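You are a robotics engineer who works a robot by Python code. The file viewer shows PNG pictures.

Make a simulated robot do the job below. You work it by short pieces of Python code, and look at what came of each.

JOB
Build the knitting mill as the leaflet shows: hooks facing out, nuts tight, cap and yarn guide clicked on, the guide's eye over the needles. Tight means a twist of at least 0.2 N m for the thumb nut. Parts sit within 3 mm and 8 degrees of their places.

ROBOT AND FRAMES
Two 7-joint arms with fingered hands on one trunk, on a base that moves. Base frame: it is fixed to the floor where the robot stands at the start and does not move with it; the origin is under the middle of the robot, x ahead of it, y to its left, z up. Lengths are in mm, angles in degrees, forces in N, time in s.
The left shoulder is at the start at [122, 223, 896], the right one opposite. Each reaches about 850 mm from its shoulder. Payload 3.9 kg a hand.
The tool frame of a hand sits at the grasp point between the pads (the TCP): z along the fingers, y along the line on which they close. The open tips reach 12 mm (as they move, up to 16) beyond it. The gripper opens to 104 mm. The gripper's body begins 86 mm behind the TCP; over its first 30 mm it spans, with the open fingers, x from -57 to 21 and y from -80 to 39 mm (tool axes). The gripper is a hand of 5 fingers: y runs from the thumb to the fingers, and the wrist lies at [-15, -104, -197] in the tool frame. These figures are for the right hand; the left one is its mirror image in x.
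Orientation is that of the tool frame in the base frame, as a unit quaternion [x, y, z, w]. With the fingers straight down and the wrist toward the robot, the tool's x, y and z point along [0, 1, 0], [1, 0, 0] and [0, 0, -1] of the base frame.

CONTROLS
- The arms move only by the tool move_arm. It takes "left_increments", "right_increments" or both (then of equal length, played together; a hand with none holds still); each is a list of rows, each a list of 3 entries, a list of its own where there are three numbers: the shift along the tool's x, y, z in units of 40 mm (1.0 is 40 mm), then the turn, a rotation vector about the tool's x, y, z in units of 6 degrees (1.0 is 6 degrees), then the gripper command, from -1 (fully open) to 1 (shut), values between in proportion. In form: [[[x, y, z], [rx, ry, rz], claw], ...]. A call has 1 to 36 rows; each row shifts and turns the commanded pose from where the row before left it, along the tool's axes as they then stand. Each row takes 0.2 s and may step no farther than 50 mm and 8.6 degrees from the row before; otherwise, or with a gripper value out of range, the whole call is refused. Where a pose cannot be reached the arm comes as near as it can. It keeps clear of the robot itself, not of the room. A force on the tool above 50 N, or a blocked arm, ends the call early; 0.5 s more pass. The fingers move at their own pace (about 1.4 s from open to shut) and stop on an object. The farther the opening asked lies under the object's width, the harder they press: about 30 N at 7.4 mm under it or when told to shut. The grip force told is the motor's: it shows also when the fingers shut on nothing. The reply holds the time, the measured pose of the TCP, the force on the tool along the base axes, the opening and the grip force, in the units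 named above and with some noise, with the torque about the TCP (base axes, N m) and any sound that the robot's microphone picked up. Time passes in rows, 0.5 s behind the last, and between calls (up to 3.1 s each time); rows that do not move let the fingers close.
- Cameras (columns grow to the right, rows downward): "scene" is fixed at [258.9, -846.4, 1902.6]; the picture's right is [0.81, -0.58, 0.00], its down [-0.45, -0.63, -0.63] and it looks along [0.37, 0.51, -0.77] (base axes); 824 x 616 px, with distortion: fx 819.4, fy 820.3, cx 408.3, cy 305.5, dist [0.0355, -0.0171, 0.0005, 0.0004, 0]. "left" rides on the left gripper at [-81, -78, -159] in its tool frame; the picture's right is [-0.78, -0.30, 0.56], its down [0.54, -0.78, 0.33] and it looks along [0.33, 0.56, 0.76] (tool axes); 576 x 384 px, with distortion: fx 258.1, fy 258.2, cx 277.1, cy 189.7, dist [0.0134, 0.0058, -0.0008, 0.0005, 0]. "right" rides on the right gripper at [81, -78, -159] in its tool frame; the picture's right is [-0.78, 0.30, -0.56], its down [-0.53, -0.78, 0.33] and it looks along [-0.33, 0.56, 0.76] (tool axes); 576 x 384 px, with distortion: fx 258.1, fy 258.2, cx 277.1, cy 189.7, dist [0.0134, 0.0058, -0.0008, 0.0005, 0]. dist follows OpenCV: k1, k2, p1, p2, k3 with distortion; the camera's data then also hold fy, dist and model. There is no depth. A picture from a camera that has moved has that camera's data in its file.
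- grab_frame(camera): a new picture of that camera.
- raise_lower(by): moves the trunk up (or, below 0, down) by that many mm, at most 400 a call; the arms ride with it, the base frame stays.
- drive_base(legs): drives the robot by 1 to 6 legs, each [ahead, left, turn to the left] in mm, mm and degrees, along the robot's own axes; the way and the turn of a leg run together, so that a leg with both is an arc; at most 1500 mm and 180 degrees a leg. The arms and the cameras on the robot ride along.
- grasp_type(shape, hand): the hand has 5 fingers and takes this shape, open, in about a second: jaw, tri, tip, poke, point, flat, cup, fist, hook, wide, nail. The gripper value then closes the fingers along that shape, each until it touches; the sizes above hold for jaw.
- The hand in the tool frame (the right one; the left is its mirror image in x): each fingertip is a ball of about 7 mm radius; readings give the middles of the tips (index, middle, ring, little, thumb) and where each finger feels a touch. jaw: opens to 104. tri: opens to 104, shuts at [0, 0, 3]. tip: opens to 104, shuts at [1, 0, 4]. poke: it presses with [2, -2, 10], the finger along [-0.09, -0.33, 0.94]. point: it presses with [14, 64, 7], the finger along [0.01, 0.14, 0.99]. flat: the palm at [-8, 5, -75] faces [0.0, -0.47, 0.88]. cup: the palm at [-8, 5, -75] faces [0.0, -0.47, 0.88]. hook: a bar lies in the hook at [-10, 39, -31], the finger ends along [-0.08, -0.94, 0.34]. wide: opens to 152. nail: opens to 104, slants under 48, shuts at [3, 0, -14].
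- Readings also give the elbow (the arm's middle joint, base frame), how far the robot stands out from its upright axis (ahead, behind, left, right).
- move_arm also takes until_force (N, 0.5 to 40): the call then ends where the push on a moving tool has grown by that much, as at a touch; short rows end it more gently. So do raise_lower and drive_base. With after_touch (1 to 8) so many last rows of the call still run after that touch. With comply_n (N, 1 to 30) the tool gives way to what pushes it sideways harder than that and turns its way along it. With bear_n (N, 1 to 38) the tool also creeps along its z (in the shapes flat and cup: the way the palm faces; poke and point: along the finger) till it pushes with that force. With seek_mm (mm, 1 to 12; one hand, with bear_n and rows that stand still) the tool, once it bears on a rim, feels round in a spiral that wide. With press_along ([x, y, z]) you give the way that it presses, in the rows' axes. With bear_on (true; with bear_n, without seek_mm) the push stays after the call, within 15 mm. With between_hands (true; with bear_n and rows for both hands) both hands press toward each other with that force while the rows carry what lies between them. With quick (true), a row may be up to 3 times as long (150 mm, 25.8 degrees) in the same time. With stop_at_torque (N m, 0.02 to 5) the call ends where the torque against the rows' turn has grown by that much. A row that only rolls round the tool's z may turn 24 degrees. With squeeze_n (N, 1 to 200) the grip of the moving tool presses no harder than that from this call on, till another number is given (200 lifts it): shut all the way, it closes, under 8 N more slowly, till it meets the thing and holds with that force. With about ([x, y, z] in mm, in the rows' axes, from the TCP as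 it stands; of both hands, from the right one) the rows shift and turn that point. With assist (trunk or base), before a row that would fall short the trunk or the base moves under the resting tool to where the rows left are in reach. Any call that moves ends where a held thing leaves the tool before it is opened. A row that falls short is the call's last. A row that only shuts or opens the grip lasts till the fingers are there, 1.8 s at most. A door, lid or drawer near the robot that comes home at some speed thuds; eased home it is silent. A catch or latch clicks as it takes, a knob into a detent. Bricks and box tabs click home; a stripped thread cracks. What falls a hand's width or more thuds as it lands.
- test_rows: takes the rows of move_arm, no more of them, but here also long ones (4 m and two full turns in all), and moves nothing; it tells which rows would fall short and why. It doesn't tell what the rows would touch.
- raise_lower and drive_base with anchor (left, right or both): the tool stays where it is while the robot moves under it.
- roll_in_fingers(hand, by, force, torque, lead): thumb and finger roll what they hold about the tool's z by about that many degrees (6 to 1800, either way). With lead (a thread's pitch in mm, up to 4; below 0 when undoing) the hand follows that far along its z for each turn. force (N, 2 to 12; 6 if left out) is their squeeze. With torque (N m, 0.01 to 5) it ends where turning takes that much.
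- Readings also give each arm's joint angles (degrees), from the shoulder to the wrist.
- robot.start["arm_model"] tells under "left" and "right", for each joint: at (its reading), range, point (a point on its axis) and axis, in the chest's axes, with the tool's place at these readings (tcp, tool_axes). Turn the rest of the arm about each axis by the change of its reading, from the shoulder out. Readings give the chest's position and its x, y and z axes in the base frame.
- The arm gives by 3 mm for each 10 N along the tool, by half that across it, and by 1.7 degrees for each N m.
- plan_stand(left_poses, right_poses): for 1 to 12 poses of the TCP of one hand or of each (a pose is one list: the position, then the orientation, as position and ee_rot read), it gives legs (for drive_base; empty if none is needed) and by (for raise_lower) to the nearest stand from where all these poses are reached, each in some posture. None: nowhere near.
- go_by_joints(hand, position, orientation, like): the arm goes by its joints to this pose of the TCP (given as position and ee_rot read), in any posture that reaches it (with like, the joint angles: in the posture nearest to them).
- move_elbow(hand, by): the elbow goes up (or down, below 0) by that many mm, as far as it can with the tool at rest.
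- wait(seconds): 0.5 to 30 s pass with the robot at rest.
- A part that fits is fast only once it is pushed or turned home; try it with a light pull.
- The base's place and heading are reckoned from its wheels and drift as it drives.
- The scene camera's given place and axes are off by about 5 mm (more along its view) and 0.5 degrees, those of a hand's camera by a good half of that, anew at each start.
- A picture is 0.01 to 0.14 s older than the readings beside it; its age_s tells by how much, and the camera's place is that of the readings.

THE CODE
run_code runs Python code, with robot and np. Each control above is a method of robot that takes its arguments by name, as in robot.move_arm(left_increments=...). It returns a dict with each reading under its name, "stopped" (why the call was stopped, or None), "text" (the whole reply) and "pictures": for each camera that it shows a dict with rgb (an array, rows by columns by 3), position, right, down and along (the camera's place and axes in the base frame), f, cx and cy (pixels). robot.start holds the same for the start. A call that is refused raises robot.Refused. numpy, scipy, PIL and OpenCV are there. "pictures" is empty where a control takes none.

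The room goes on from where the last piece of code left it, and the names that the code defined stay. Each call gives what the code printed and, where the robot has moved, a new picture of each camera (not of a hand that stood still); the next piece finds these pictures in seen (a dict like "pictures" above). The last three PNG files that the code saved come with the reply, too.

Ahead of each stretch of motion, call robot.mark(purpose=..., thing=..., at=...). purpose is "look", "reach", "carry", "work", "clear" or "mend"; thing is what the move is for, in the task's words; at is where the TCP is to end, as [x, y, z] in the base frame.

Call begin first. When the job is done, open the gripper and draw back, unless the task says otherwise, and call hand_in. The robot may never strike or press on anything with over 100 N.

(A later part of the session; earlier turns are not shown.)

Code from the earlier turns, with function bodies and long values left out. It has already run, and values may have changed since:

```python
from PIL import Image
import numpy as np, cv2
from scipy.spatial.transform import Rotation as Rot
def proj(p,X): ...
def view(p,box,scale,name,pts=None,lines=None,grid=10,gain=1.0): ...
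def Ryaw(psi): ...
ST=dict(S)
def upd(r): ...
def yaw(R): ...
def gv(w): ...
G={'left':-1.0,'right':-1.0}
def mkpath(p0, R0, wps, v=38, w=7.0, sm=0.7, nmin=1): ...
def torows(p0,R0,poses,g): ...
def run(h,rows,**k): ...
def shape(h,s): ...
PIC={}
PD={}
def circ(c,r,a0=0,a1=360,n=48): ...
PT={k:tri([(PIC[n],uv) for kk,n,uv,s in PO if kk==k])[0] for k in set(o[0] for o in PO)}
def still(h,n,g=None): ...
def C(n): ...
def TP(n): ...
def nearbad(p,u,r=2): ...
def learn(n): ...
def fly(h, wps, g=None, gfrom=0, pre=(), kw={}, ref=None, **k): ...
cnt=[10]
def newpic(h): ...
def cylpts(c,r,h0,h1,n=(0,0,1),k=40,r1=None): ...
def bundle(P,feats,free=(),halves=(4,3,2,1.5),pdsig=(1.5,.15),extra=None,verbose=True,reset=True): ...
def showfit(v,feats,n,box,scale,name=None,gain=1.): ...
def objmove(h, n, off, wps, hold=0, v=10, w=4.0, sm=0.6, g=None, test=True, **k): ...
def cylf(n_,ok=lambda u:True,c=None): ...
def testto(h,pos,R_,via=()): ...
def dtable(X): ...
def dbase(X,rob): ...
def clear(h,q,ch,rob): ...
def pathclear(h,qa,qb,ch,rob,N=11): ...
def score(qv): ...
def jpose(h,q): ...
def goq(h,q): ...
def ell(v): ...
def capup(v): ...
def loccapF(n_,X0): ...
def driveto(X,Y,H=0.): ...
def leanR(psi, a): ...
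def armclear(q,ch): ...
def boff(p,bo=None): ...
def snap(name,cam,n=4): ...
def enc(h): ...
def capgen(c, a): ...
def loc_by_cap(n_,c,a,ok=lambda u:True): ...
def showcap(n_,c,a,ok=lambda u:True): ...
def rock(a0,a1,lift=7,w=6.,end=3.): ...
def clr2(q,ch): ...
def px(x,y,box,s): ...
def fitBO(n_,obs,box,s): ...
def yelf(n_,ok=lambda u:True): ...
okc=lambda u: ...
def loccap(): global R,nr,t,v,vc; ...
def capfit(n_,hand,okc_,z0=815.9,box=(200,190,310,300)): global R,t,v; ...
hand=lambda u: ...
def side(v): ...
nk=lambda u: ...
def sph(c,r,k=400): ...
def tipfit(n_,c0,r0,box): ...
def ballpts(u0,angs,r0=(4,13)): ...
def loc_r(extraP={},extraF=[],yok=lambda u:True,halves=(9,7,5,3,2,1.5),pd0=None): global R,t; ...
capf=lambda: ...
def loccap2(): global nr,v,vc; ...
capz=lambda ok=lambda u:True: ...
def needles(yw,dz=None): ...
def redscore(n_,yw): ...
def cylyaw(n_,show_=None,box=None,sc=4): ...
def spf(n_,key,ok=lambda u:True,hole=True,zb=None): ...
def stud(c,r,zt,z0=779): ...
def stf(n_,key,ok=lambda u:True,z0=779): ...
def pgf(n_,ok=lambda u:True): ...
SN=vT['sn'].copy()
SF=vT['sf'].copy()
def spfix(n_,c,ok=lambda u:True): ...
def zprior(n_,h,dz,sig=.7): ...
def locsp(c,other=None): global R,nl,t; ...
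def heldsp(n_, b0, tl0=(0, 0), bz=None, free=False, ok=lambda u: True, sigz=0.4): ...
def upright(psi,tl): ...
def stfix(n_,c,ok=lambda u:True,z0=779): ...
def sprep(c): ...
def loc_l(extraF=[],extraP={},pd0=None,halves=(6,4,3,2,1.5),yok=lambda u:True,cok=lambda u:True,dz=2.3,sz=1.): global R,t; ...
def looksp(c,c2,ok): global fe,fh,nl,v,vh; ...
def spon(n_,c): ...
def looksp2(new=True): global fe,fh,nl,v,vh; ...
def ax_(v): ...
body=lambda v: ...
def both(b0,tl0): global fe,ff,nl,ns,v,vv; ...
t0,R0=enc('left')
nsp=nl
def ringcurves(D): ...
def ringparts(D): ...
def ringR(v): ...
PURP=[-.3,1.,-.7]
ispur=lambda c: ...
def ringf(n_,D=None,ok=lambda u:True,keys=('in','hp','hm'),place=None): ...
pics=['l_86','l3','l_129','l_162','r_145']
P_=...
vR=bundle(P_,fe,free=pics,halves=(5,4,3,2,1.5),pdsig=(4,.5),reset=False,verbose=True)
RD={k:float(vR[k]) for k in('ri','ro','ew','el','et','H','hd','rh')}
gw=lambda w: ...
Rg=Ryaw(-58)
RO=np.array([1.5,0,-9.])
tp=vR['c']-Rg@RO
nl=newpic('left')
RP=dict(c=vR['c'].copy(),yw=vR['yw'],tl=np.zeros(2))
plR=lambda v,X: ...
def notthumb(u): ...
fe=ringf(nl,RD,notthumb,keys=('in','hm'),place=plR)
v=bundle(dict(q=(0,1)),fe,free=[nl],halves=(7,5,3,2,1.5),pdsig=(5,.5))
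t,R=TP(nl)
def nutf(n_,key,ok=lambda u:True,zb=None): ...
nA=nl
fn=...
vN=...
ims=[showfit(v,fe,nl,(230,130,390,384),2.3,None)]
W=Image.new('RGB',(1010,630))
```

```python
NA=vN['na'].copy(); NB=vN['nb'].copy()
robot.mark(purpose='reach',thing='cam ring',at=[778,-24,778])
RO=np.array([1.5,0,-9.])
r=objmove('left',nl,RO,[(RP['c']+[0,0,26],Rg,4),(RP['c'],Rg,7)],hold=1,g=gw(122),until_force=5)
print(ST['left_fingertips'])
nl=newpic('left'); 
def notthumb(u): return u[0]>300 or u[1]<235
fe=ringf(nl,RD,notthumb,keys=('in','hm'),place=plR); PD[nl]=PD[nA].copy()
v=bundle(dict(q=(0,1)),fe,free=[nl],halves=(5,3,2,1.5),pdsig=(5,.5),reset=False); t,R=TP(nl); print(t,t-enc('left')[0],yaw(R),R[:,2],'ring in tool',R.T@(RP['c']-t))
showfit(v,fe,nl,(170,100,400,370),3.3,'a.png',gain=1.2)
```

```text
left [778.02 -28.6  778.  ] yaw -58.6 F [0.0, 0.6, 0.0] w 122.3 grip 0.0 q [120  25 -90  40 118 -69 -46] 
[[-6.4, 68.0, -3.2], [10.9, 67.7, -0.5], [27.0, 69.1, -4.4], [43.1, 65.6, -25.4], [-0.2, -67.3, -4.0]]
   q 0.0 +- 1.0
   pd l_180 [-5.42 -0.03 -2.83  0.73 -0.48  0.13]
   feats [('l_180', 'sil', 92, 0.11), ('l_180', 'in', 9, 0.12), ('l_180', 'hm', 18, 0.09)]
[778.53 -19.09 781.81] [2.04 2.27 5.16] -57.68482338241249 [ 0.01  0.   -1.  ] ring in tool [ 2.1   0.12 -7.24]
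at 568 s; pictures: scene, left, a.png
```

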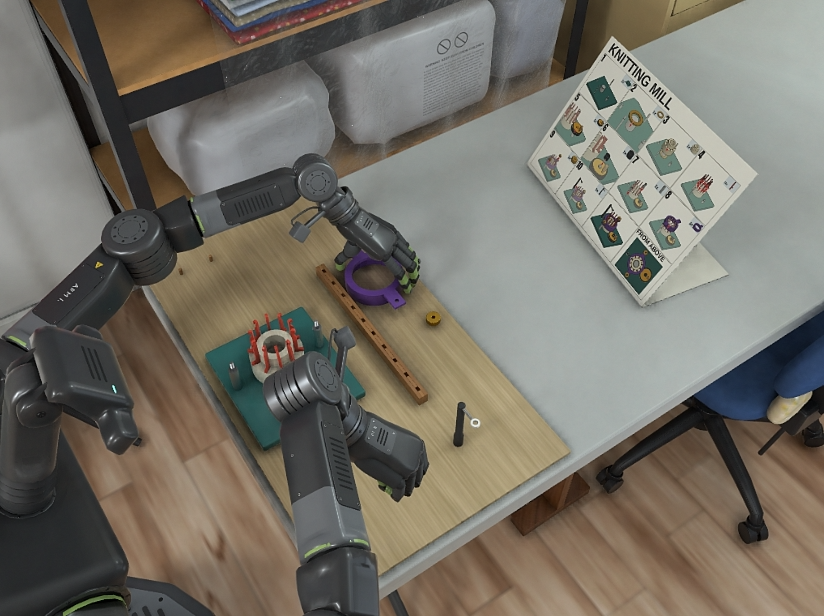

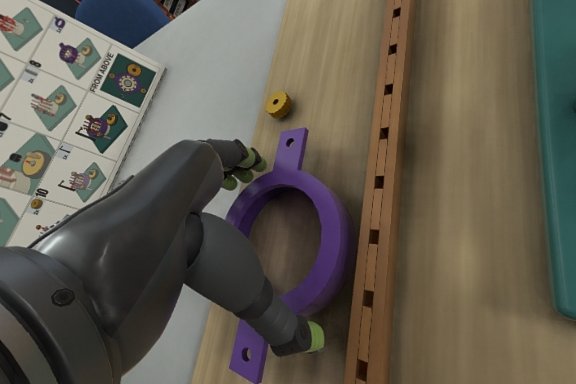

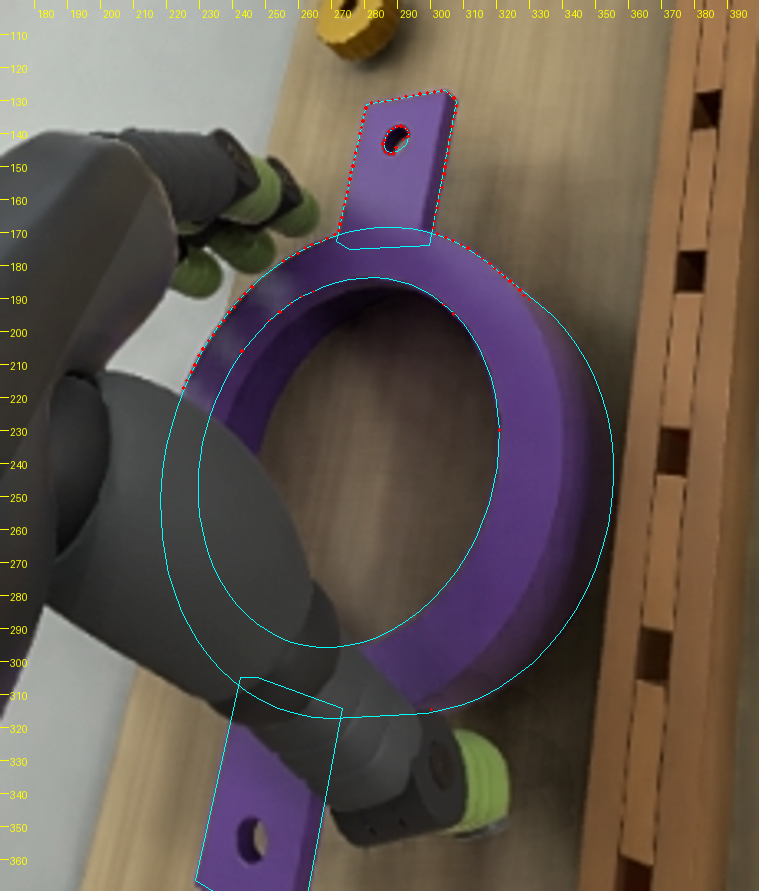

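```python
r=run('left',still('left',1,gw(90))+still('left',2,gw(90)),squeeze_n=18)
print(ST['left_fingertips'])
nl0=nl; nl=newpic('left'); PD[nl]=PD[nl0].copy(); t,R=TP(nl)
def ringok(u): return not(u[0]<325 and u[1]>212+max(0,u[0]-225)*1.15 and not (u[0]<268 and u[1]>322+max(0,u[0]-240)*.9))
def heldring(n_,c0,yw0,tl0,ok=ringok,halves=(4,3,2,1.5),more=[]):
    # ring pose in a frame that rides with the tool (the tool's axes turned half a turn about x, so z is up)
    t_,R_=TP(n_); Fm=R_@np.diag([1,-1,-1.])
    pl=lambda v,X:t_+(v['c']+X@ringR(v).T)@Fm.T
    fe=ringf(n_,RD,ok,keys=('in','hp','hm'),place=pl)
    v=bundle(dict(c=(c0,2),yw=(yw0,2),tl=(tl0,2)),fe,halves=halves); return v,fe
def ringworld(n_,v):
    t_,R_=TP(n_); Fm=R_@np.diag([1,-1,-1.]); return t_+Fm@v['c'],Fm@ringR(v)
Fm=R@np.diag([1,-1,-1.]); Rr0=Fm.T@ringR(RP); yw0=np.degrees(np.arctan2(Rr0[1,0],Rr0[0,0]))
vr,fr=heldring(nl,Fm.T@(RP['c']-t),yw0,np.zeros(2)); cw,Rw=ringworld(nl,vr); print(cw,Rw[:,2],np.degrees(np.arctan2(Rw[1,0],Rw[0,0])))
showfit(vr,fr,nl,(170,100,400,384),3.3,'a.png',gain=1.2)
```

```text
left [778.04 -25.71 780.27] yaw -58.5 F [-1.7, 2.3, 3.4] w 104.5 grip 12.0 q [121  25 -90  39 118 -69 -46] 
  >> left_mean force: [-0.77, 1.18, 1.99] | left_touch: [[-6.5, 51.8, -8.2], [10.4, 51.9, 4.3], -, -, [-1.6, -52.3, -8.8]] | right_mean force: [-0.04, 0.13, -0.04]
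[[-6.5, 58.7, 1.9], [10.9, 56.9, 4.2], [27.1, 54.2, 1.0], [41.7, 48.7, -15.1], [0.1, -61.2, 1.1]]
   c [ 1.27 -0.3   7.02] +- [0.06 0.07 0.08]
   yw 55.42 +- 0.09
   tl [-0.41  0.13] +- [0.14 0.17]
   feats [('l_181', 'sil', 131, 0.08), ('l_181', 'in', 14, 0.16), ('l_181', 'hp', 13, 0.2), ('l_181', 'hm', 18, 0.08)]
[779.71 -15.84 791.13] [-0.01 -0.    1.  ] 87.85305182882024
at 569 s; pictures: scene, left, a.png
```

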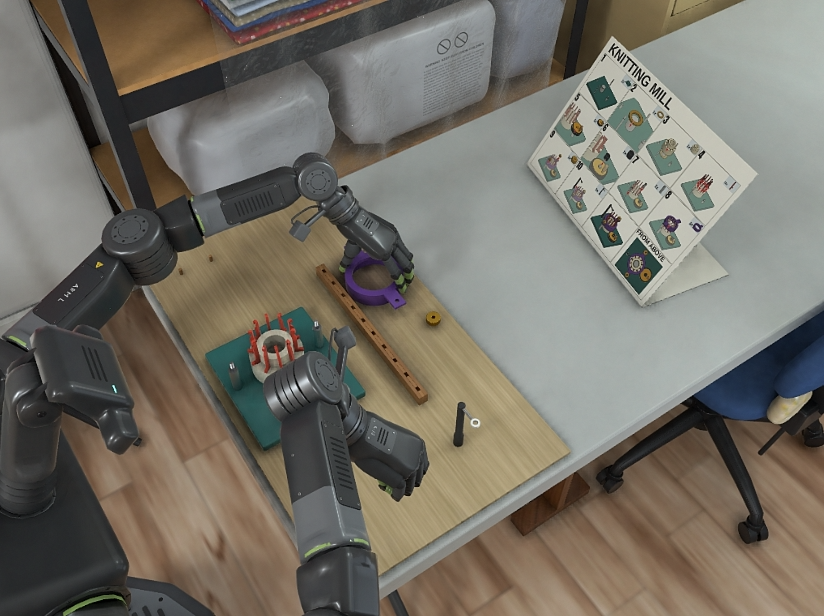

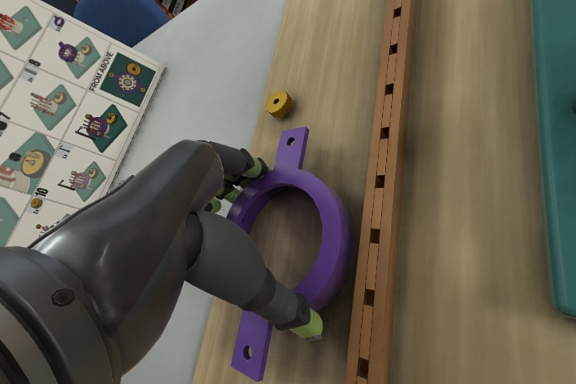

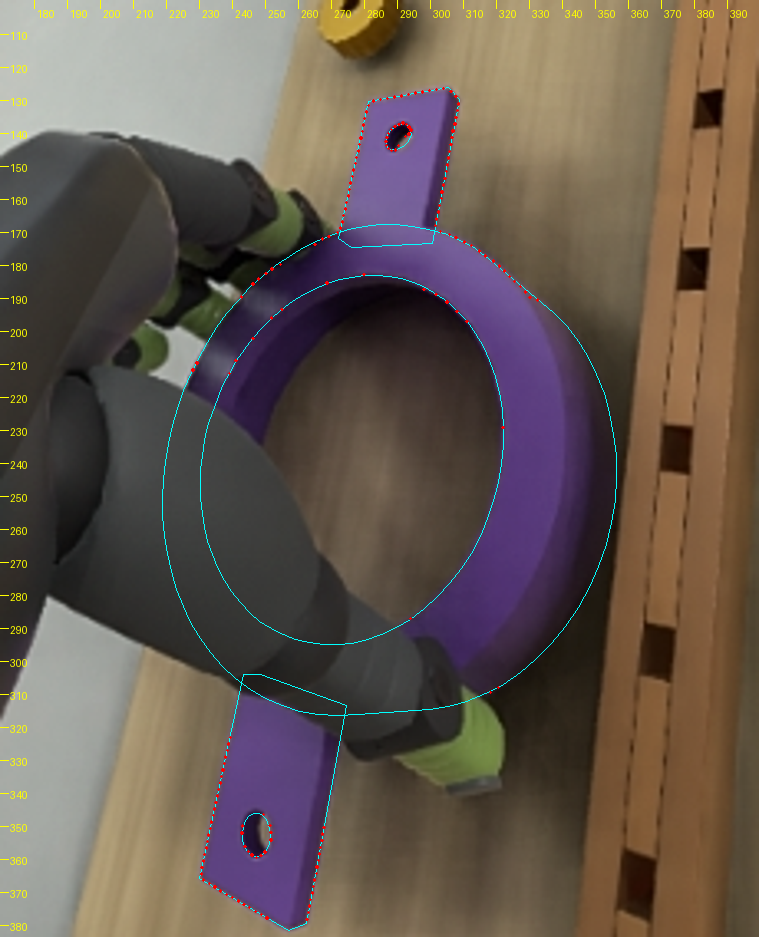

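```python
robot.mark(purpose='carry',thing='cam ring',at=[775,-26,805])
t0,R0=enc('left')
r=run('left',torows(t0,R0,mkpath(t0,R0,[(t0+[0,0,26],R0)],v=8),G['left']))
print(ST['left_fingertips'])
nl0=nl; nl=newpic('left'); PD[nl]=PD[nl0].copy()
vr,fr=heldring(nl,vr['c'],vr['yw'],vr['tl'])
showfit(vr,fr,nl,(170,100,400,384),3.3,'a.png',gain=1.2)
```

```text
left [778.41 -30.07 806.17] yaw -58.6 F [-0.6, 0.0, -0.8] w 104.9 grip 18.9 q [123  24 -89  37 118 -72 -46] 
  >> left_touch: [[-7.4, 53.4, -6.9], [11.2, 52.8, 3.7], -, -, [-0.1, -51.1, -6.6]]
[[-5.8, 58.5, 2.2], [11.2, 58.0, 4.2], [27.1, 54.2, 1.0], [41.7, 50.6, -15.5], [1.0, -58.8, 1.9]]
   c [ 1.2  -1.28  5.97] +- [0.05 0.06 0.07]
   yw 55.11 +- 0.08
   tl [-1.15  0.44] +- [0.12 0.14]
   feats [('l_182', 'sil', 179, 0.09), ('l_182', 'in', 18, 0.16), ('l_182', 'hp', 11, 0.23), ('l_182', 'hm', 13, 0.24)]
at 571 s; pictures: scene, left, a.png
```

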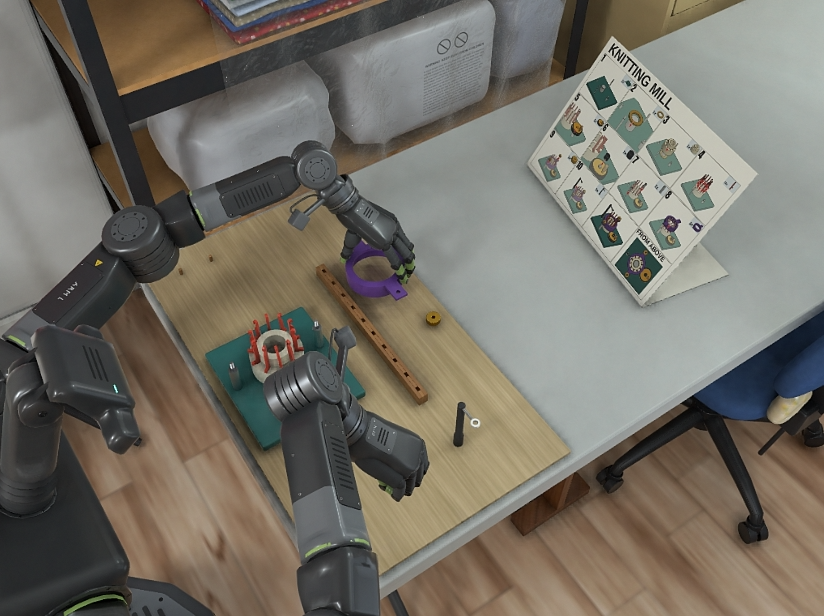

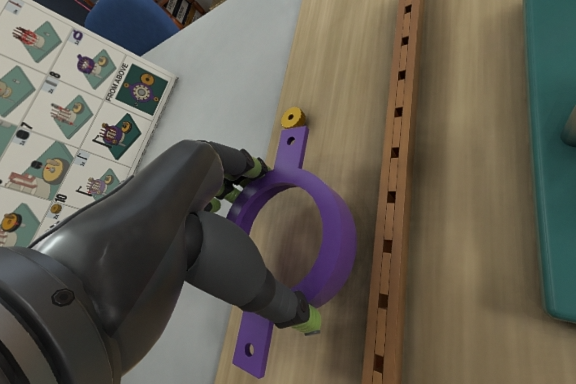

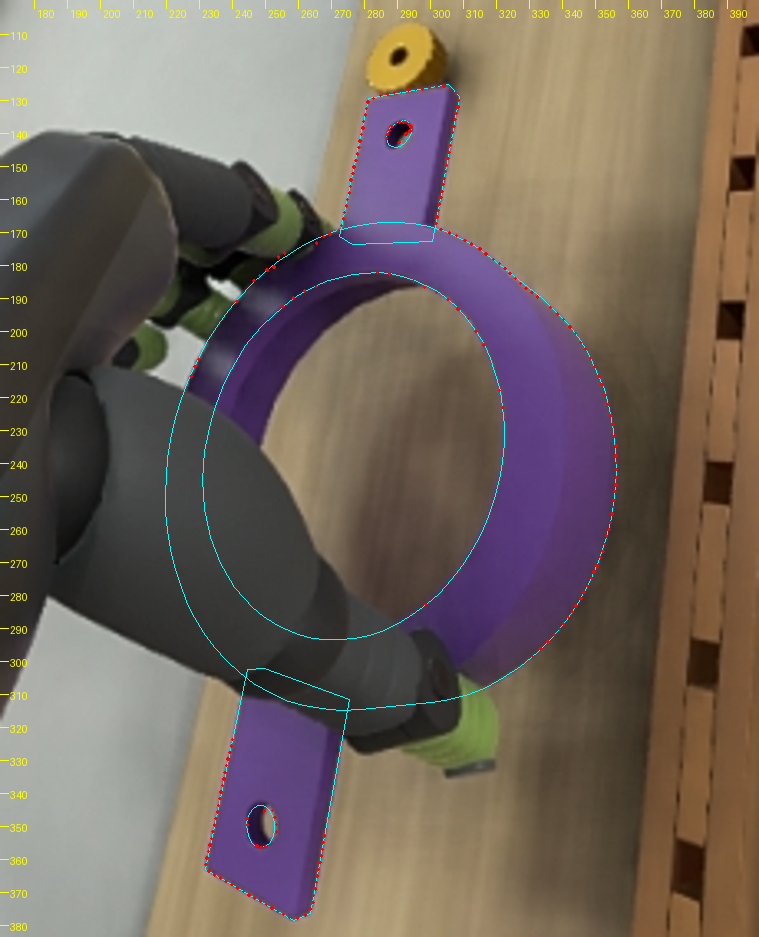

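```python
CM=(SN+SF)/2; YW=np.degrees(np.arctan2(*(SN-SF)[::-1])); print(CM,YW)
def ringmove(n_,v,wps,**k):
    t_,R_=TP(n_); cw,Rw=ringworld(n_,v); off=R_.T@(cw-t_); Rrel=Rw.T@R_
    W_=[(np.array(w[0],float),ringR(dict(yw=w[1],tl=w[2]))@Rrel)+tuple(w[3:]) for w in wps]
    return objmove('left',n_,off,W_,**k)
robot.mark(purpose='carry',thing='cam ring',at=[541,-90,900])
r=ringmove(nl,vr,[([765,-25,880],95,(0,0),22),([680,-50,922],125,(0,0)),([560,-83,922],YW-5,(0,0)),(np.r_[CM,909],YW,(0,0),8)],v=26,w=6,hold=1)
nl=newpic('left'); print(ST['left_fingertips'])
vr,fr=heldring(nl,vr['c'],vr['yw'],vr['tl'])
showfit(vr,fr,nl,(170,80,480,384),3.1,'a.png',gain=1.2)
```

```text
[542.78 -88.37] 178.04306095341073
Traceback (most recent call last):
  File "code251", line 8, in <module>
    r=ringmove(nl,vr,[([765,-25,880],95,(0,0),22),([680,-50,922],125,(0,0)),([560,-83,922],YW-5,(0,0)),(np.r_[CM,909],YW,(0,0),8)],v=26,w=6,hold=1)
TypeError: ringmove() got multiple values for argument 'v'
at 571 s; pictures: none, as the robot has not moved
```

```python
def ringmove(n_,vr_,wps,**k):
    t_,R_=TP(n_); cw,Rw=ringworld(n_,vr_); off=R_.T@(cw-t_); Rrel=Rw.T@R_
    W_=[(np.array(w[0],float),ringR(dict(yw=w[1],tl=w[2]))@Rrel)+tuple(w[3:]) for w in wps]
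    return objmove('left',n_,off,W_,**k)
robot.mark(purpose='carry',thing='cam ring',at=[541,-90,900])
r=ringmove(nl,vr,[([765,-25,880],95,(0,0),22),([680,-50,922],125,(0,0)),([560,-83,922],YW-5,(0,0)),(np.r_[CM,909],YW,(0,0),8)],v=26,w=6,hold=1)
nl=newpic('left'); print(ST['left_fingertips'])
vr,fr=heldring(nl,vr['c'],vr['yw'],vr['tl'])
showfit(vr,fr,nl,(170,80,480,384),3.1,'a.png',gain=1.2)
```

```text
left [538.7  -93.37 896.79] yaw 32.0 F [0.4, -0.4, -1.3] w 98.8 grip 17.6 q [ 154   30 -100  109   92 -100  106] 
  >> left_touch: [[-6.1, 52.1, -6.8], [10.6, 51.6, 4.3], -, -, [0.3, -51.5, -7.3]]
[[-5.4, 57.7, 3.1], [11.4, 56.4, 4.6], [27.1, 54.2, 1.0], [43.3, 50.6, -16.2], [0.4, -60.1, 0.8]]
   c [ 1.18 -0.08  5.86] +- [0.06 0.07 0.08]
   yw 55.52 +- 0.09
   tl [-0.52 -0.42] +- [0.14 0.15]
   feats [('l_183', 'sil', 174, 0.08), ('l_183', 'in', 5, 0.17), ('l_183', 'hp', 0, None), ('l_183', 'hm', 4, 0.37)]
at 576 s; pictures: scene, left, a.png
```

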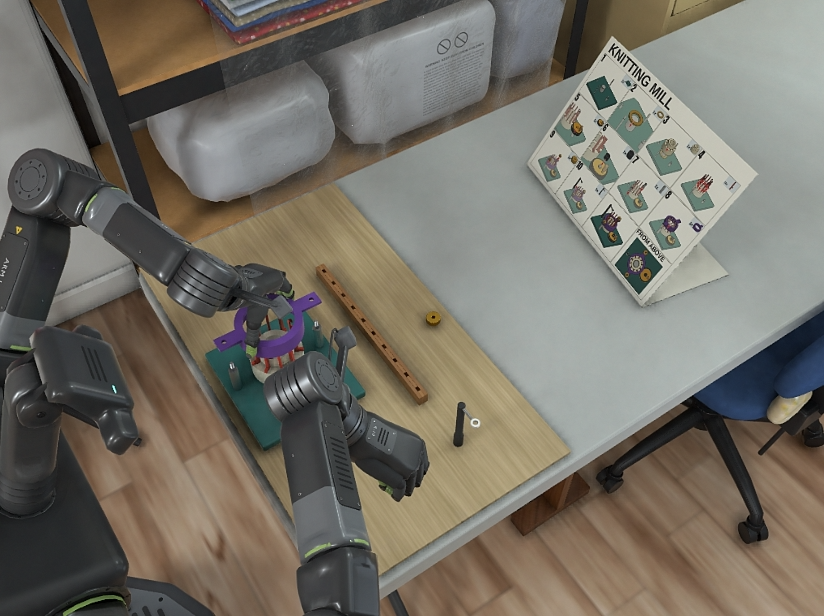

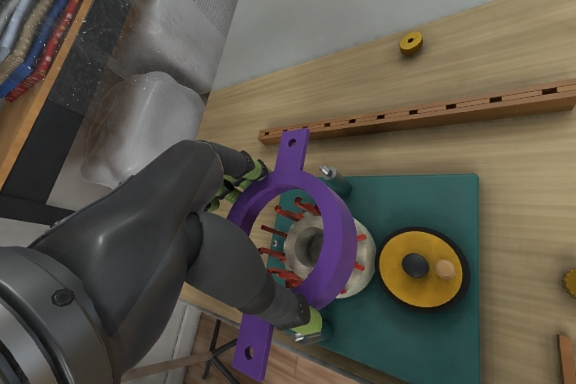

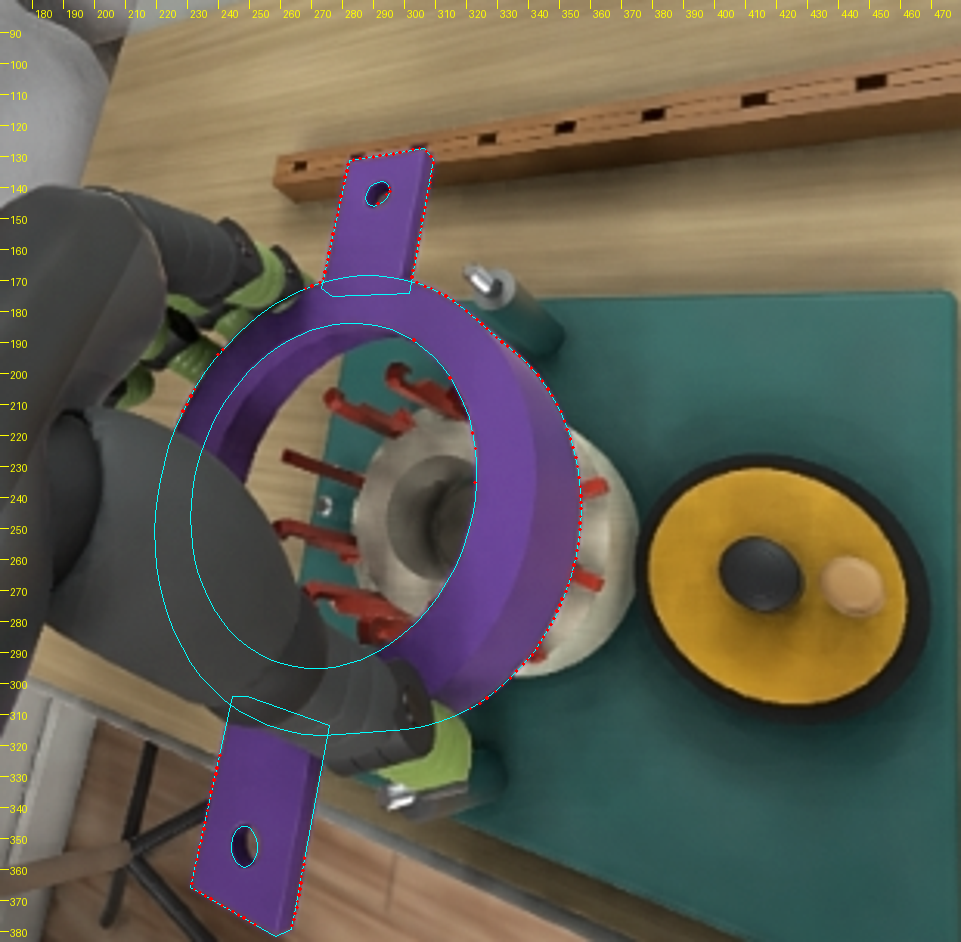

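```python
def plate(v):
    Rz=Rot.from_euler('z',v['pyw'],degrees=True).as_matrix(); pts=[]
    for sx in(-1,1):
        for sy in(-1,1):
            for z,ins in((v['pz']-2,0),(v['pz'],2),(762.5,0)):
                pts+=[[sx*(v['ph'][0]-ins),sy*(v['ph'][1]-2),z],[sx*(v['ph'][0]-2),sy*(v['ph'][1]-ins),z]]
    return [np.array(pts)@Rz.T+np.r_[v['pc'],0]]
isteal=lambda c:c[1]>1.3*c[0] and c[2]>1.2*c[0]
def plf(n_,M=None,ok=lambda u:True):
    p=PIC[n_]
    def o2(u):
        a=p['rgb'][max(0,int(u[1])-3):int(u[1])+5,max(0,int(u[0])-3):int(u[0])+5].astype(float)
        return ok(u) and a.size>0 and ((a[...,0]>1.05*a[...,1])&(a[...,1]>1.2*a[...,2])&(a[...,0]>90)&(a[...,0]<1.35*a[...,1])).mean()>.15
    return [dict(n=n_,kind='s',t='plate',f=lambda v:plate(M or v),chan=[1.,-.3,-.4],minG=4,step=5.,inside=isteal,ok=o2,sig=.6)]
def stsp(n_,key,M=None,ok=lambda u:True,sp=True):
    g=lambda v:(M or v)
    F=[dict(n=n_,kind='s',t=key,f=lambda v:[cylpts(np.r_[g(v)[key],0],3.0,829,g(v)['zs'],k=24)]+([cylpts(np.r_[g(v)[key],0],7.45,778.5,828.5,k=32)] if sp else []),minG=3,step=1.,half=3,ok=lambda u,n_=n_:ok(u) and not nearbad(PIC[n_],u,1))]
    return F
def studonly(n_,key,ok=lambda u:True): return [dict(n=n_,kind='s',t=key,f=lambda v:[cylpts(np.r_[v[key],0],3.0,779,v['zs'],k=24)],minG=3,step=1.,half=3,ok=lambda u,n_=n_:ok(u) and not nearbad(PIC[n_],u,1))]
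def capF(n_,M=None,ok=lambda u:True): return [dict(n=n_,kind='s',t='cap',f=lambda v:capgen(np.r_[(M or v)['w'],(M or v)['zc']-7],[0,0,1]),chan=[.5,.5,0],step=1.,minG=4,ok=ok,half=3)]
for k in('l_177',nsp): PD[k]=PD['l_176'].copy()
PD[nl]=PD['l_164'].copy(); PD['l_165']=PD['l_164'].copy()
nring=nl
pics=['l_162','l_163','l_169','l_176',nsp,'r_158',nl]
fe=[]
for k in pics: fe+=plf(k)+yelf(k,{'l_169':lambda u:u[1]<170,'l_176':lambda u:u[1]<165,nsp:lambda u:u[1]<130,'r_158':lambda u:u[0]<250}.get(k,lambda u:True))+(cylf(k) if k!=nl else [])
fe+=studonly('l_162','sf')+studonly('l_163','sf')+studonly('l_162','sn',lambda u:u[0]>318)+studonly('l_163','sn',lambda u:u[0]>319)+stsp('l_169','sn')+studonly('l_169','sf',lambda u:u[0]>319)+stsp('l_176','sn')+studonly('l_176','sf',lambda u:u[0]>315)
fe+=stsp(nsp,'sf',ok=lambda u:u[1]<245 or u[0]>303)+stsp(nsp,'sn')+studonly('r_158','sn')+studonly('r_158','sf',lambda u:u[1]<100)+stsp(nl,'sf',ok=lambda u:u[1]<175+(u[0]-320)*.8 or u[0]>342)+stsp(nl,'sn',ok=lambda u:u[1]>335)
fe+=capF('l_162')+capF('l_163')+capF('r_158')+capF(nl)
P_=dict(cy=([542.8,-87.8],.3),w=([539.4,-168.75],.3),zc=(814.7,1),sn=(SN,.3),sf=(SF,.3),zs=(846.5,2),pc=([544,-106],4),ph=([92,106],4),pyw=(-2.2,1),pz=(778.5,.05))
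vM=bundle(P_,fe,free=pics,halves=(8,6,4,3,2,1.5),pdsig=(6,.8),reset=False)
W=Image.new('RGB',(1152,900)); W.paste(showfit(vM,fe,nl,(250,140,500,384),2.3,None,gain=1.3),(0,0)); W.paste(showfit(vM,fe,nsp,(240,40,576,384),1.7,None,gain=1.3),(578,0)); 
W.paste(showfit(vM,fe,nl,(305,150,365,205),5.5,None,gain=1.3),(0,590)); W.paste(showfit(vM,fe,nl,(280,305,345,360),5.5,None,gain=1.3),(340,590)); W.paste(showfit(vM,fe,nsp,(245,208,320,263),5.5,None,gain=1.3),(710,590)); W.save('a.png')
```

```text
cy [542.6  -87.67] +- [0.15 0.13]
   w [ 539.54 -168.52] +- [0.15 0.14]
   zc 815.78 +- 0.14
   sn [466.84 -85.67] +- [0.15 0.14]
   sf [618.79 -91.12] +- [0.16 0.16]
   zs 841.69 +- 0.1
   pc [ 542.58 -103.43] +- [0.17 0.16]
   ph [ 93.12 106.81] +- [0.09 0.08]
   pyw -2.06 +- 0.07
   pz 778.47 +- 0.05
   pd l_162 [-2.58 -5.27 -1.4   0.8  -1.01  0.12]
   pd l_163 [-2.01 -4.01 -0.71  0.77 -1.08  0.11]
   pd l_169 [-5.56 -1.95 -0.98  0.6  -0.49  0.09]
   pd l_176 [-7.02 -0.78 -0.14  0.64 -0.46  0.13]
   pd l_178 [-4.37 -1.2  -0.57  0.75 -0.47  0.15]
   pd r_158 [ 6.66 -0.21  0.44 -0.01  0.21  0.8 ]
   pd l_183 [-4.21 -5.82  0.1   0.85 -0.75  0.1 ]
   feats [('l_162', 'plate', 58, 0.12), ('l_162', 'yel', 56, 0.32), ('l_162', 'cI', 36, 0.26), ('l_162', 'cB', 39, 0.21), ('l_163', 'plate', 58, 0.1), ('l_163', 'yel', 56, 0.39), ('l_163', 'cI', 34, 0.21), ('l_163', 'cB', 42, 0.2), ('l_169', 'plate', 69, 0.1), ('l_169', 'yel', 25, 0.18), ('l_169', 'cI', 50, 0.3), ('l_169', 'cB', 49, 0.15), ('l_176', 'plate', 70, 0.11), ('l_176', 'yel', 24, 0.21), ('l_176', 'cI', 50, 0.36), ('l_176', 'cB', 62, 0.21), ('l_178', 'plate', 63, 0.16), ('l_178', 'yel', 12, 0.23), ('l_178', 'cI', 46, 0.47), ('l_178', 'cB', 89, 0.15), ('r_158', 'plate', 33, 0.44), ('r_158', 'yel', 20, 0.52), ('r_158', 'cI', 40, 0.2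), ('r_158', 'cB', 77, 0.4), ('l_183', 'plate', 48, 0.19), ('l_183', 'yel', 58, 0.3), ('l_162', 'sf', 88, 0.19), ('l_163', 'sf', 96, 0.22), ('l_162', 'sn', 51, 0.28), ('l_163', 'sn', 59, 0.28), ('l_169', 'sn', 77, 0.18), ('l_169', 'sf', 56, 0.11), ('l_176', 'sn', 93, 0.24), ('l_176', 'sf', 50, 0.11), ('l_178', 'sf', 94, 0.19), ('l_178', 'sn', 110, 0.15), ('r_158', 'sn', 56, 0.26), ('r_158', 'sf', 31, 0.12), ('l_183', 'sf', 52, 0.25), ('l_183', 'sn', 39, 0.45), ('l_162', 'cap', 51, 0.38), ('l_163', 'cap', 57, 0.41), ('r_158', 'cap', 46, 0.21), ('l_183', 'cap', 35, 0.47)]
at 576 s; pictures: a.png
```

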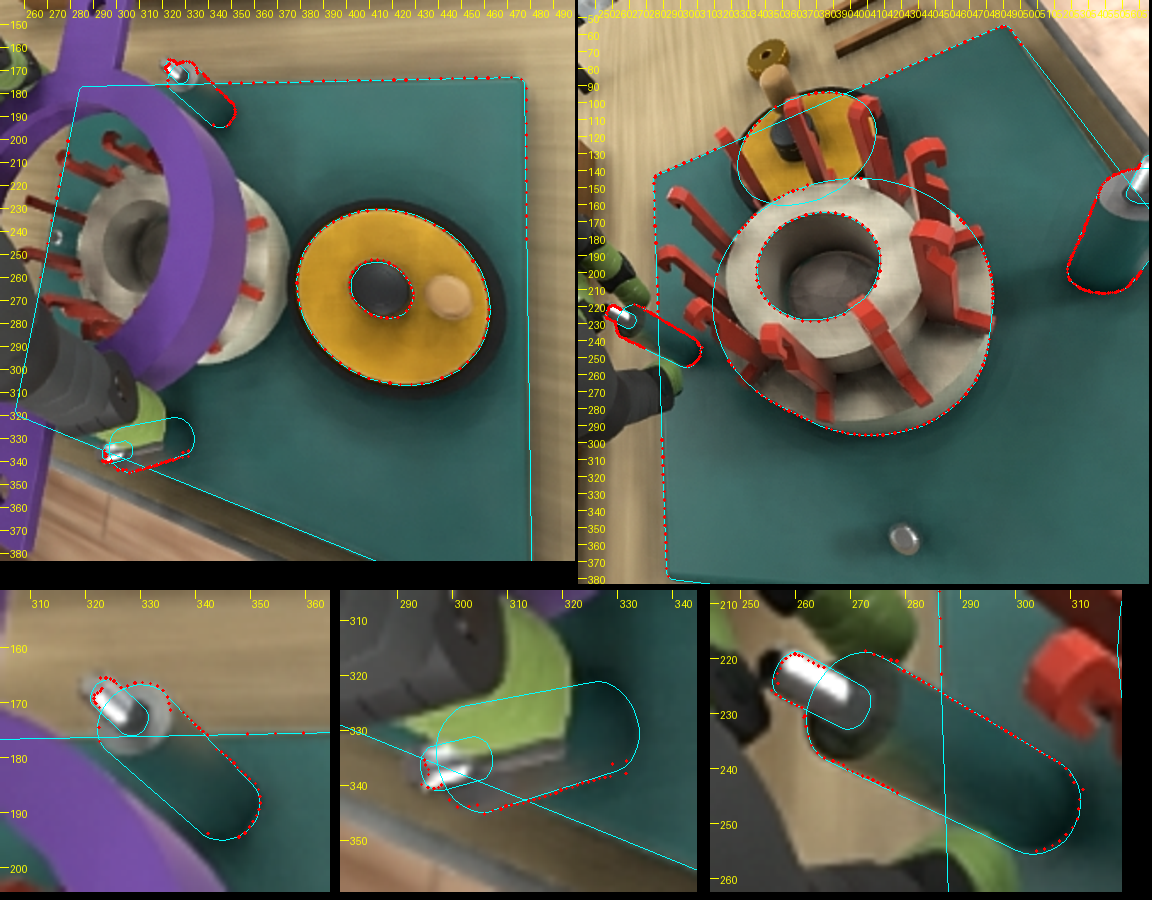

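```python
MM_={k:(np.array(x) if np.ndim(x) else float(x)) for k,x in vM.items()}; MM_['zs']=847.; SN=MM_['sn']; SF=MM_['sf']; ZS=847.
CM=(SN+SF)/2; YW=np.degrees(np.arctan2(*(SN-SF)[::-1])); print(CM,YW,np.linalg.norm(SN-SF))
def ringf(n_,D=None,ok=lambda u:True,keys=('in','hp','hm'),place=None):
    Dv=(lambda v:v) if D is None else (lambda v:D); pl=place or (lambda v,X:v['c']+X@ringR(v).T)
    F=[dict(n=n_,kind='s',t='sil',f=lambda v:[pl(v,b) for b in ringparts(Dv(v))],chan=PURP,minG=3,step=2.,inside=ispur,ok=ok)]
    for k in keys: F.append(dict(n=n_,kind='c',t=k,f=lambda v,k=k:pl(v,ringcurves(Dv(v))[k]),minG=5,half=2 if k[0]=='h' else 3,ok=ok,sig=.6))
    return F
def ringrep():
    cw,Rw=ringworld(nl,vr); yw=np.degrees(np.arctan2(Rw[1,0],Rw[0,0]))%360
    hn=cw+Rw@[RD['hd'],0,-RD['et']]; hf=cw+Rw@[-RD['hd'],0,-RD['et']]
    print('ring',cw,'off',cw[:2]-CM,'yaw err',round(yw-YW,2),'tilt',np.degrees(Rw[:2,2]),'\n near hole',hn[:2]-SN,round(hn[2],1),'far hole',hf[:2]-SF,round(hf[2],1))
vr,fr=heldring(nl,vr['c'],vr['yw'],vr['tl'],ok=lambda u:ringok(u) and not(285<u[0]<325 and 190<u[1]<290)); ringrep(); print(TP(nl)[0]-enc('left')[0])
```

```text
[542.81 -88.39] 177.9457435384407 152.0515860620331
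   c [ 1.18 -0.14  5.78] +- [0.06 0.07 0.07]
   yw 55.56 +- 0.09
   tl [-0.57 -0.56] +- [0.13 0.15]
   feats [('l_183', 'sil', 174, 0.08), ('l_183', 'in', 18, 0.23), ('l_183', 'hp', 18, 0.25), ('l_183', 'hm', 18, 0.21)]
ring [540.76 -87.97 904.81] off [-2.06  0.42] yaw err 0.46 tilt [1.1  0.76] 
 near hole [-1.89 -0.27] 900.8 far hole [-2.43  0.97] 897.9
[ 3.04 -0.3   2.9 ]
at 576 s; pictures: none, as the robot has not moved
```

```python
def lookring(ok=None,far=lambda u:u[1]<175+(u[0]-320)*.8 or u[0]>342,box=(220,100,500,384)):
    global nl,vr,fr,v,fe,t,R
    n0=nl; nl=newpic('left'); PD[nl]=PD[n0].copy()
    vr,fr=heldring(nl,vr['c'],vr['yw'],vr['tl'],ok=lambda u:ringok(u) and not(280<u[0]<326 and 185<u[1]<295))
    npur=lambda u:not ispur(PIC[nl]['rgb'][int(u[1]),int(u[0])].astype(float)) and not any(ispur(PIC[nl]['rgb'][min(383,int(u[1])+a),min(575,int(u[0])+b)].astype(float)) for a in(-3,3) for b in(-3,3))
    spf_=lambda key,ok_:[dict(n=nl,kind='s',t=key,f=lambda v:[cylpts(np.r_[MM_[key],0],7.45,778.5,828.5,k=32)],minG=3,step=1.,half=3,sig=.8,ok=lambda u:npur(u) and ok_(u) and not nearbad(PIC[nl],u,2))]
    fe=plf(nl,MM_)+[dict(n=nl,kind='c',t='yel',f=lambda v:circ(np.r_[MM_['w'],798.5],31.4,n=60),ok=npur,sig=.8)]+spf_('sf',lambda u:True)+spf_('sn',lambda u:u[1]>335)
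    v=bundle(dict(q=(0,1)),fe,free=[nl],halves=(6,4,3,2,1.5),pdsig=(6,.8),reset=False); t,R=TP(nl); print('tcp',t,t-enc('left')[0]); ringrep()
    im=showfit({**v,**vr},fe+fr,nl,box,3.1,None,gain=1.3); im.save('a.png')
robot.mark(purpose='carry',thing='cam ring',at=[541,-93,878])
r=ringmove(nl,vr,[(np.r_[CM,902],YW,(0,0),2.5),(np.r_[CM,884],YW,(0,0),8)],w=1.,hold=1,until_force=4,sm=.4)
lookring()
```

```text
left [544.47 -90.67 876.47] yaw 31.6 F [3.0, 1.8, 0.6] w 53.5 grip 16.2 q [ 152   30 -102  112   88  -99  109] stopped in row 6 (left hand): the held thing left the tool; the commanded pose is now the measured one
  >> left_touch: [[-5.9, 41.1, 7.0], [11.3, 39.0, 5.7], -, -, -]
   c [-0.05  3.61  7.6 ] +- [0.3  0.53 0.34]
   yw 49.97 +- 0.74
   tl [-0.33  6.  ] +- [0.66 0.86]
   feats [('l_184', 'sil', 7, 0.71), ('l_184', 'in', 8, 0.23), ('l_184', 'hp', 5, 0.43), ('l_184', 'hm', 8, 0.53)]
   q 0.0 +- 1.0
   pd l_184 [-2.23 -3.65 -0.52  0.63 -0.48  0.28]
   feats [('l_184', 'plate', 62, 0.16), ('l_184', 'yel', 50, 0.56), ('l_184', 'sf', 37, 0.12), ('l_184', 'sn', 4, 0.49)]
tcp [544.95 -87.05 878.35] [ 1.73 -2.03  1.47]
ring [541.89 -88.94 885.95] off [-0.92 -0.55] yaw err -5.0 tilt [-3.91  5.6 ] 
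 near hole [0.49 5.47] 874.5 far hole [-1.59 -7.63] 886.6
at 579 s; pictures: scene, left, a.png
```

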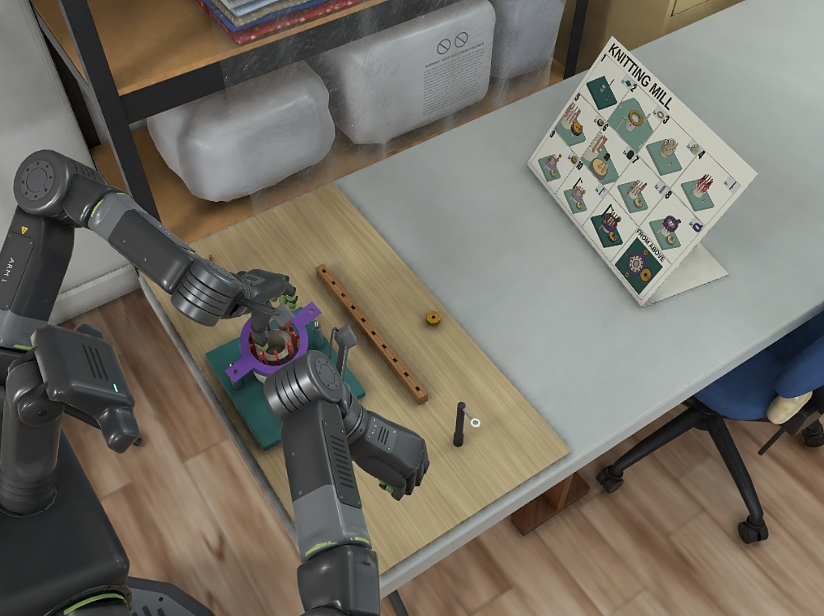

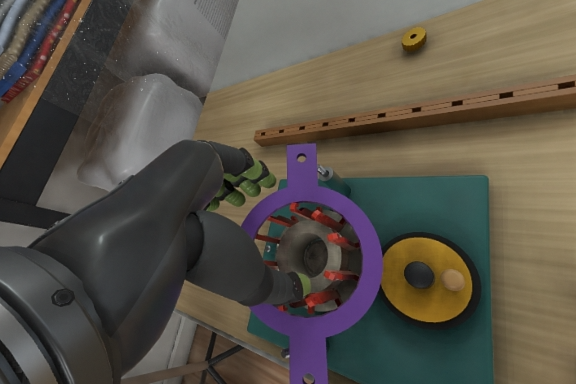

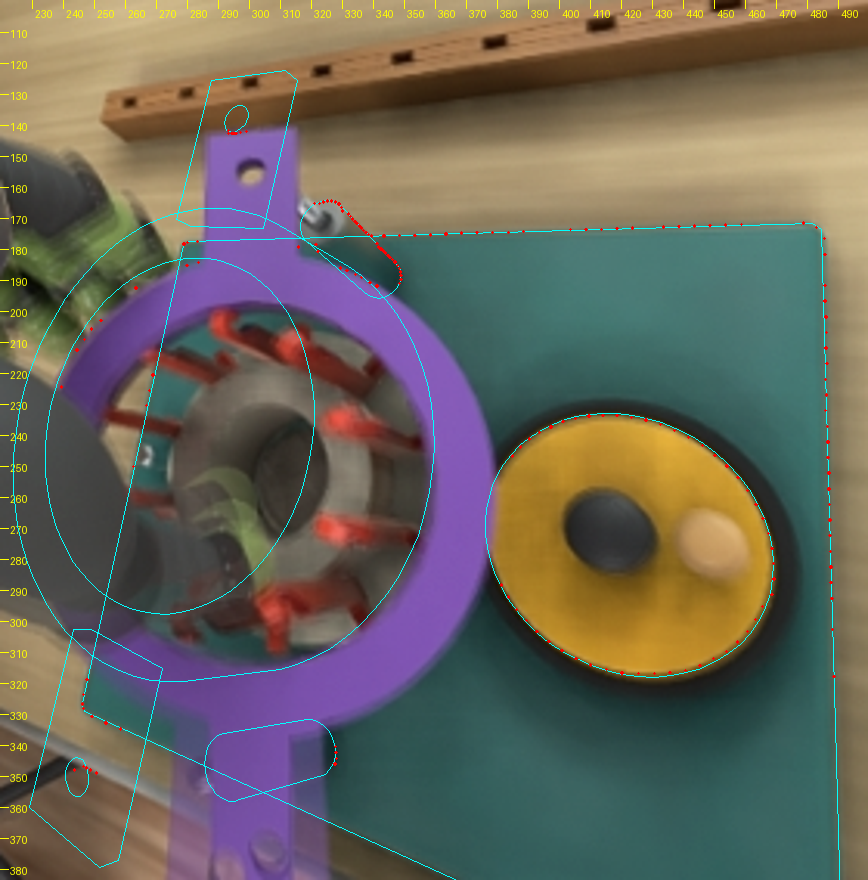

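```python
print(r['text'])
r=upd(robot.wait(seconds=0.5)); print(r['text'])
nl=newpic('left'); ns='s_%d'%cnt[0]; snap(ns,'scene',6)
view(PIC[nl],(190,120,420,384),3.6,'a.png',gain=1.4,grid=20); view(PIC[ns],(205,265,345,400),7,'b.png',gain=1.3)
```

```text
time: 578.4
left_position: [541.8, -91.6, 875.6]
left_ee_rot: [0.487, 0.873, 0.003, 0.006]
left_wrist_force: [3.0, 1.8, 0.6]
left_wrist_torque: [0.02, -0.04, 0.01]
left_gripper_width: 53.5
left_finger_force: 16.2
left_shape: wide
left_fingertips: [[-6.6, 42.7, 6.5], [11.1, 43.6, 3.4], [27.0, 46.4, 0.0], [44.0, 46.6, -13.4], [-1.1, -25.1, 5.2]]
left_touch: [[-5.9, 41.1, 7.0], [11.3, 39.0, 5.7], -, -, -]
left_joint angles: [152.1, 30.4, -101.7, 112.4, 88.5, -98.8, 108.6]
left_elbow: [363.5, 160.9, 1083.7]
right_position: [539.4, -422.7, 899.0]
right_ee_rot: [0.941, 0.338, 0.001, 0.0]
right_wrist_force: [0.3, 1.0, 0.3]
right_wrist_torque: [-0.01, -0.01, 0.02]
right_gripper_width: 27.4
right_finger_force: 0.0
right_shape: tip
right_fingertips: [[-0.3, 21.8, 3.8], [-8.4, -4.0, -47.3], [-25.1, -6.7, -55.2], [-36.7, -7.7, -61.7], [-0.3, -23.0, 3.3]]
right_joint angles: [152.2, 38.5, -100.5, 108.8, -91.4, 109.8, -69.4]
right_elbow: [326.4, -619.8, 1068.0]
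left joints allow a turn about the tool's z of: [240.0, -100.0]
trunk travel left (down, up): [-53.0, 338.0]
robot x, y, heading: [3.3, -206.5, -1.2]
stands out: [594.0, 456.0, 439.0, 480.0]
chest position: [91.1, -204.9, 913.8]
chest axes: [[0.9184, -0.0191, -0.3951], [0.0208, 0.9998, 0.0], [0.395, -0.0083, 0.9186]]
stopped in row 6 (left hand): the held thing left the tool; the commanded pose is now the measured one
time: 579.8
left_position: [547.7, -84.4, 875.0]
left_ee_rot: [0.484, 0.875, 0.003, 0.008]
left_wrist_force: [19.9, 12.9, 2.0]
left_mean force: [15.59, 10.72, 1.34]
left_wrist_torque: [0.0, -0.08, 0.03]
left_gripper_width: 90.3
left_finger_force: 0.1
left_shape: wide
left_fingertips: [[-6.0, 51.9, 4.3], [10.4, 52.8, 3.6], [27.1, 53.0, -0.1], [43.7, 51.9, -17.0], [1.0, -41.3, 5.6]]
left_touch: [-, -, -, -, [-4.1, -48.7, 5.4]]
left_joint angles: [152.2, 30.8, -101.9, 112.1, 88.0, -99.0, 108.4]
left_elbow: [358.8, 160.3, 1081.0]
right_position: [540.3, -420.5, 900.0]
right_ee_rot: [0.941, 0.338, -0.001, 0.002]
right_wrist_force: [0.4, -0.4, 0.6]
right_mean force: [-0.09, -0.48, 0.06]
right_wrist_torque: [0.0, -0.03, -0.03]
right_gripper_width: 27.4
right_finger_force: 0.1
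right_shape: tip
right_fingertips: [[-0.3, 21.8, 3.8], [-8.4, -4.0, -47.3], [-25.1, -6.7, -55.2], [-36.7, -7.7, -61.7], [-0.3, -23.0, 3.3]]
right_joint angles: [152.4, 38.6, -100.4, 109.1, -91.3, 110.0, -69.3]
right_elbow: [326.0, -626.8, 1066.8]
trunk travel left (down, up): [-53.0, 338.0]
robot x, y, heading: [3.5, -206.5, -1.2]
stands out: [601.0, 455.0, 443.0, 478.0]
chest position: [94.0, -203.4, 914.2]
chest axes: [[0.9173, -0.0196, -0.3976], [0.0206, 0.9998, -0.0018], [0.3976, -0.0065, 0.9175]]
at 580 s; pictures: scene, a.png, b.png
```

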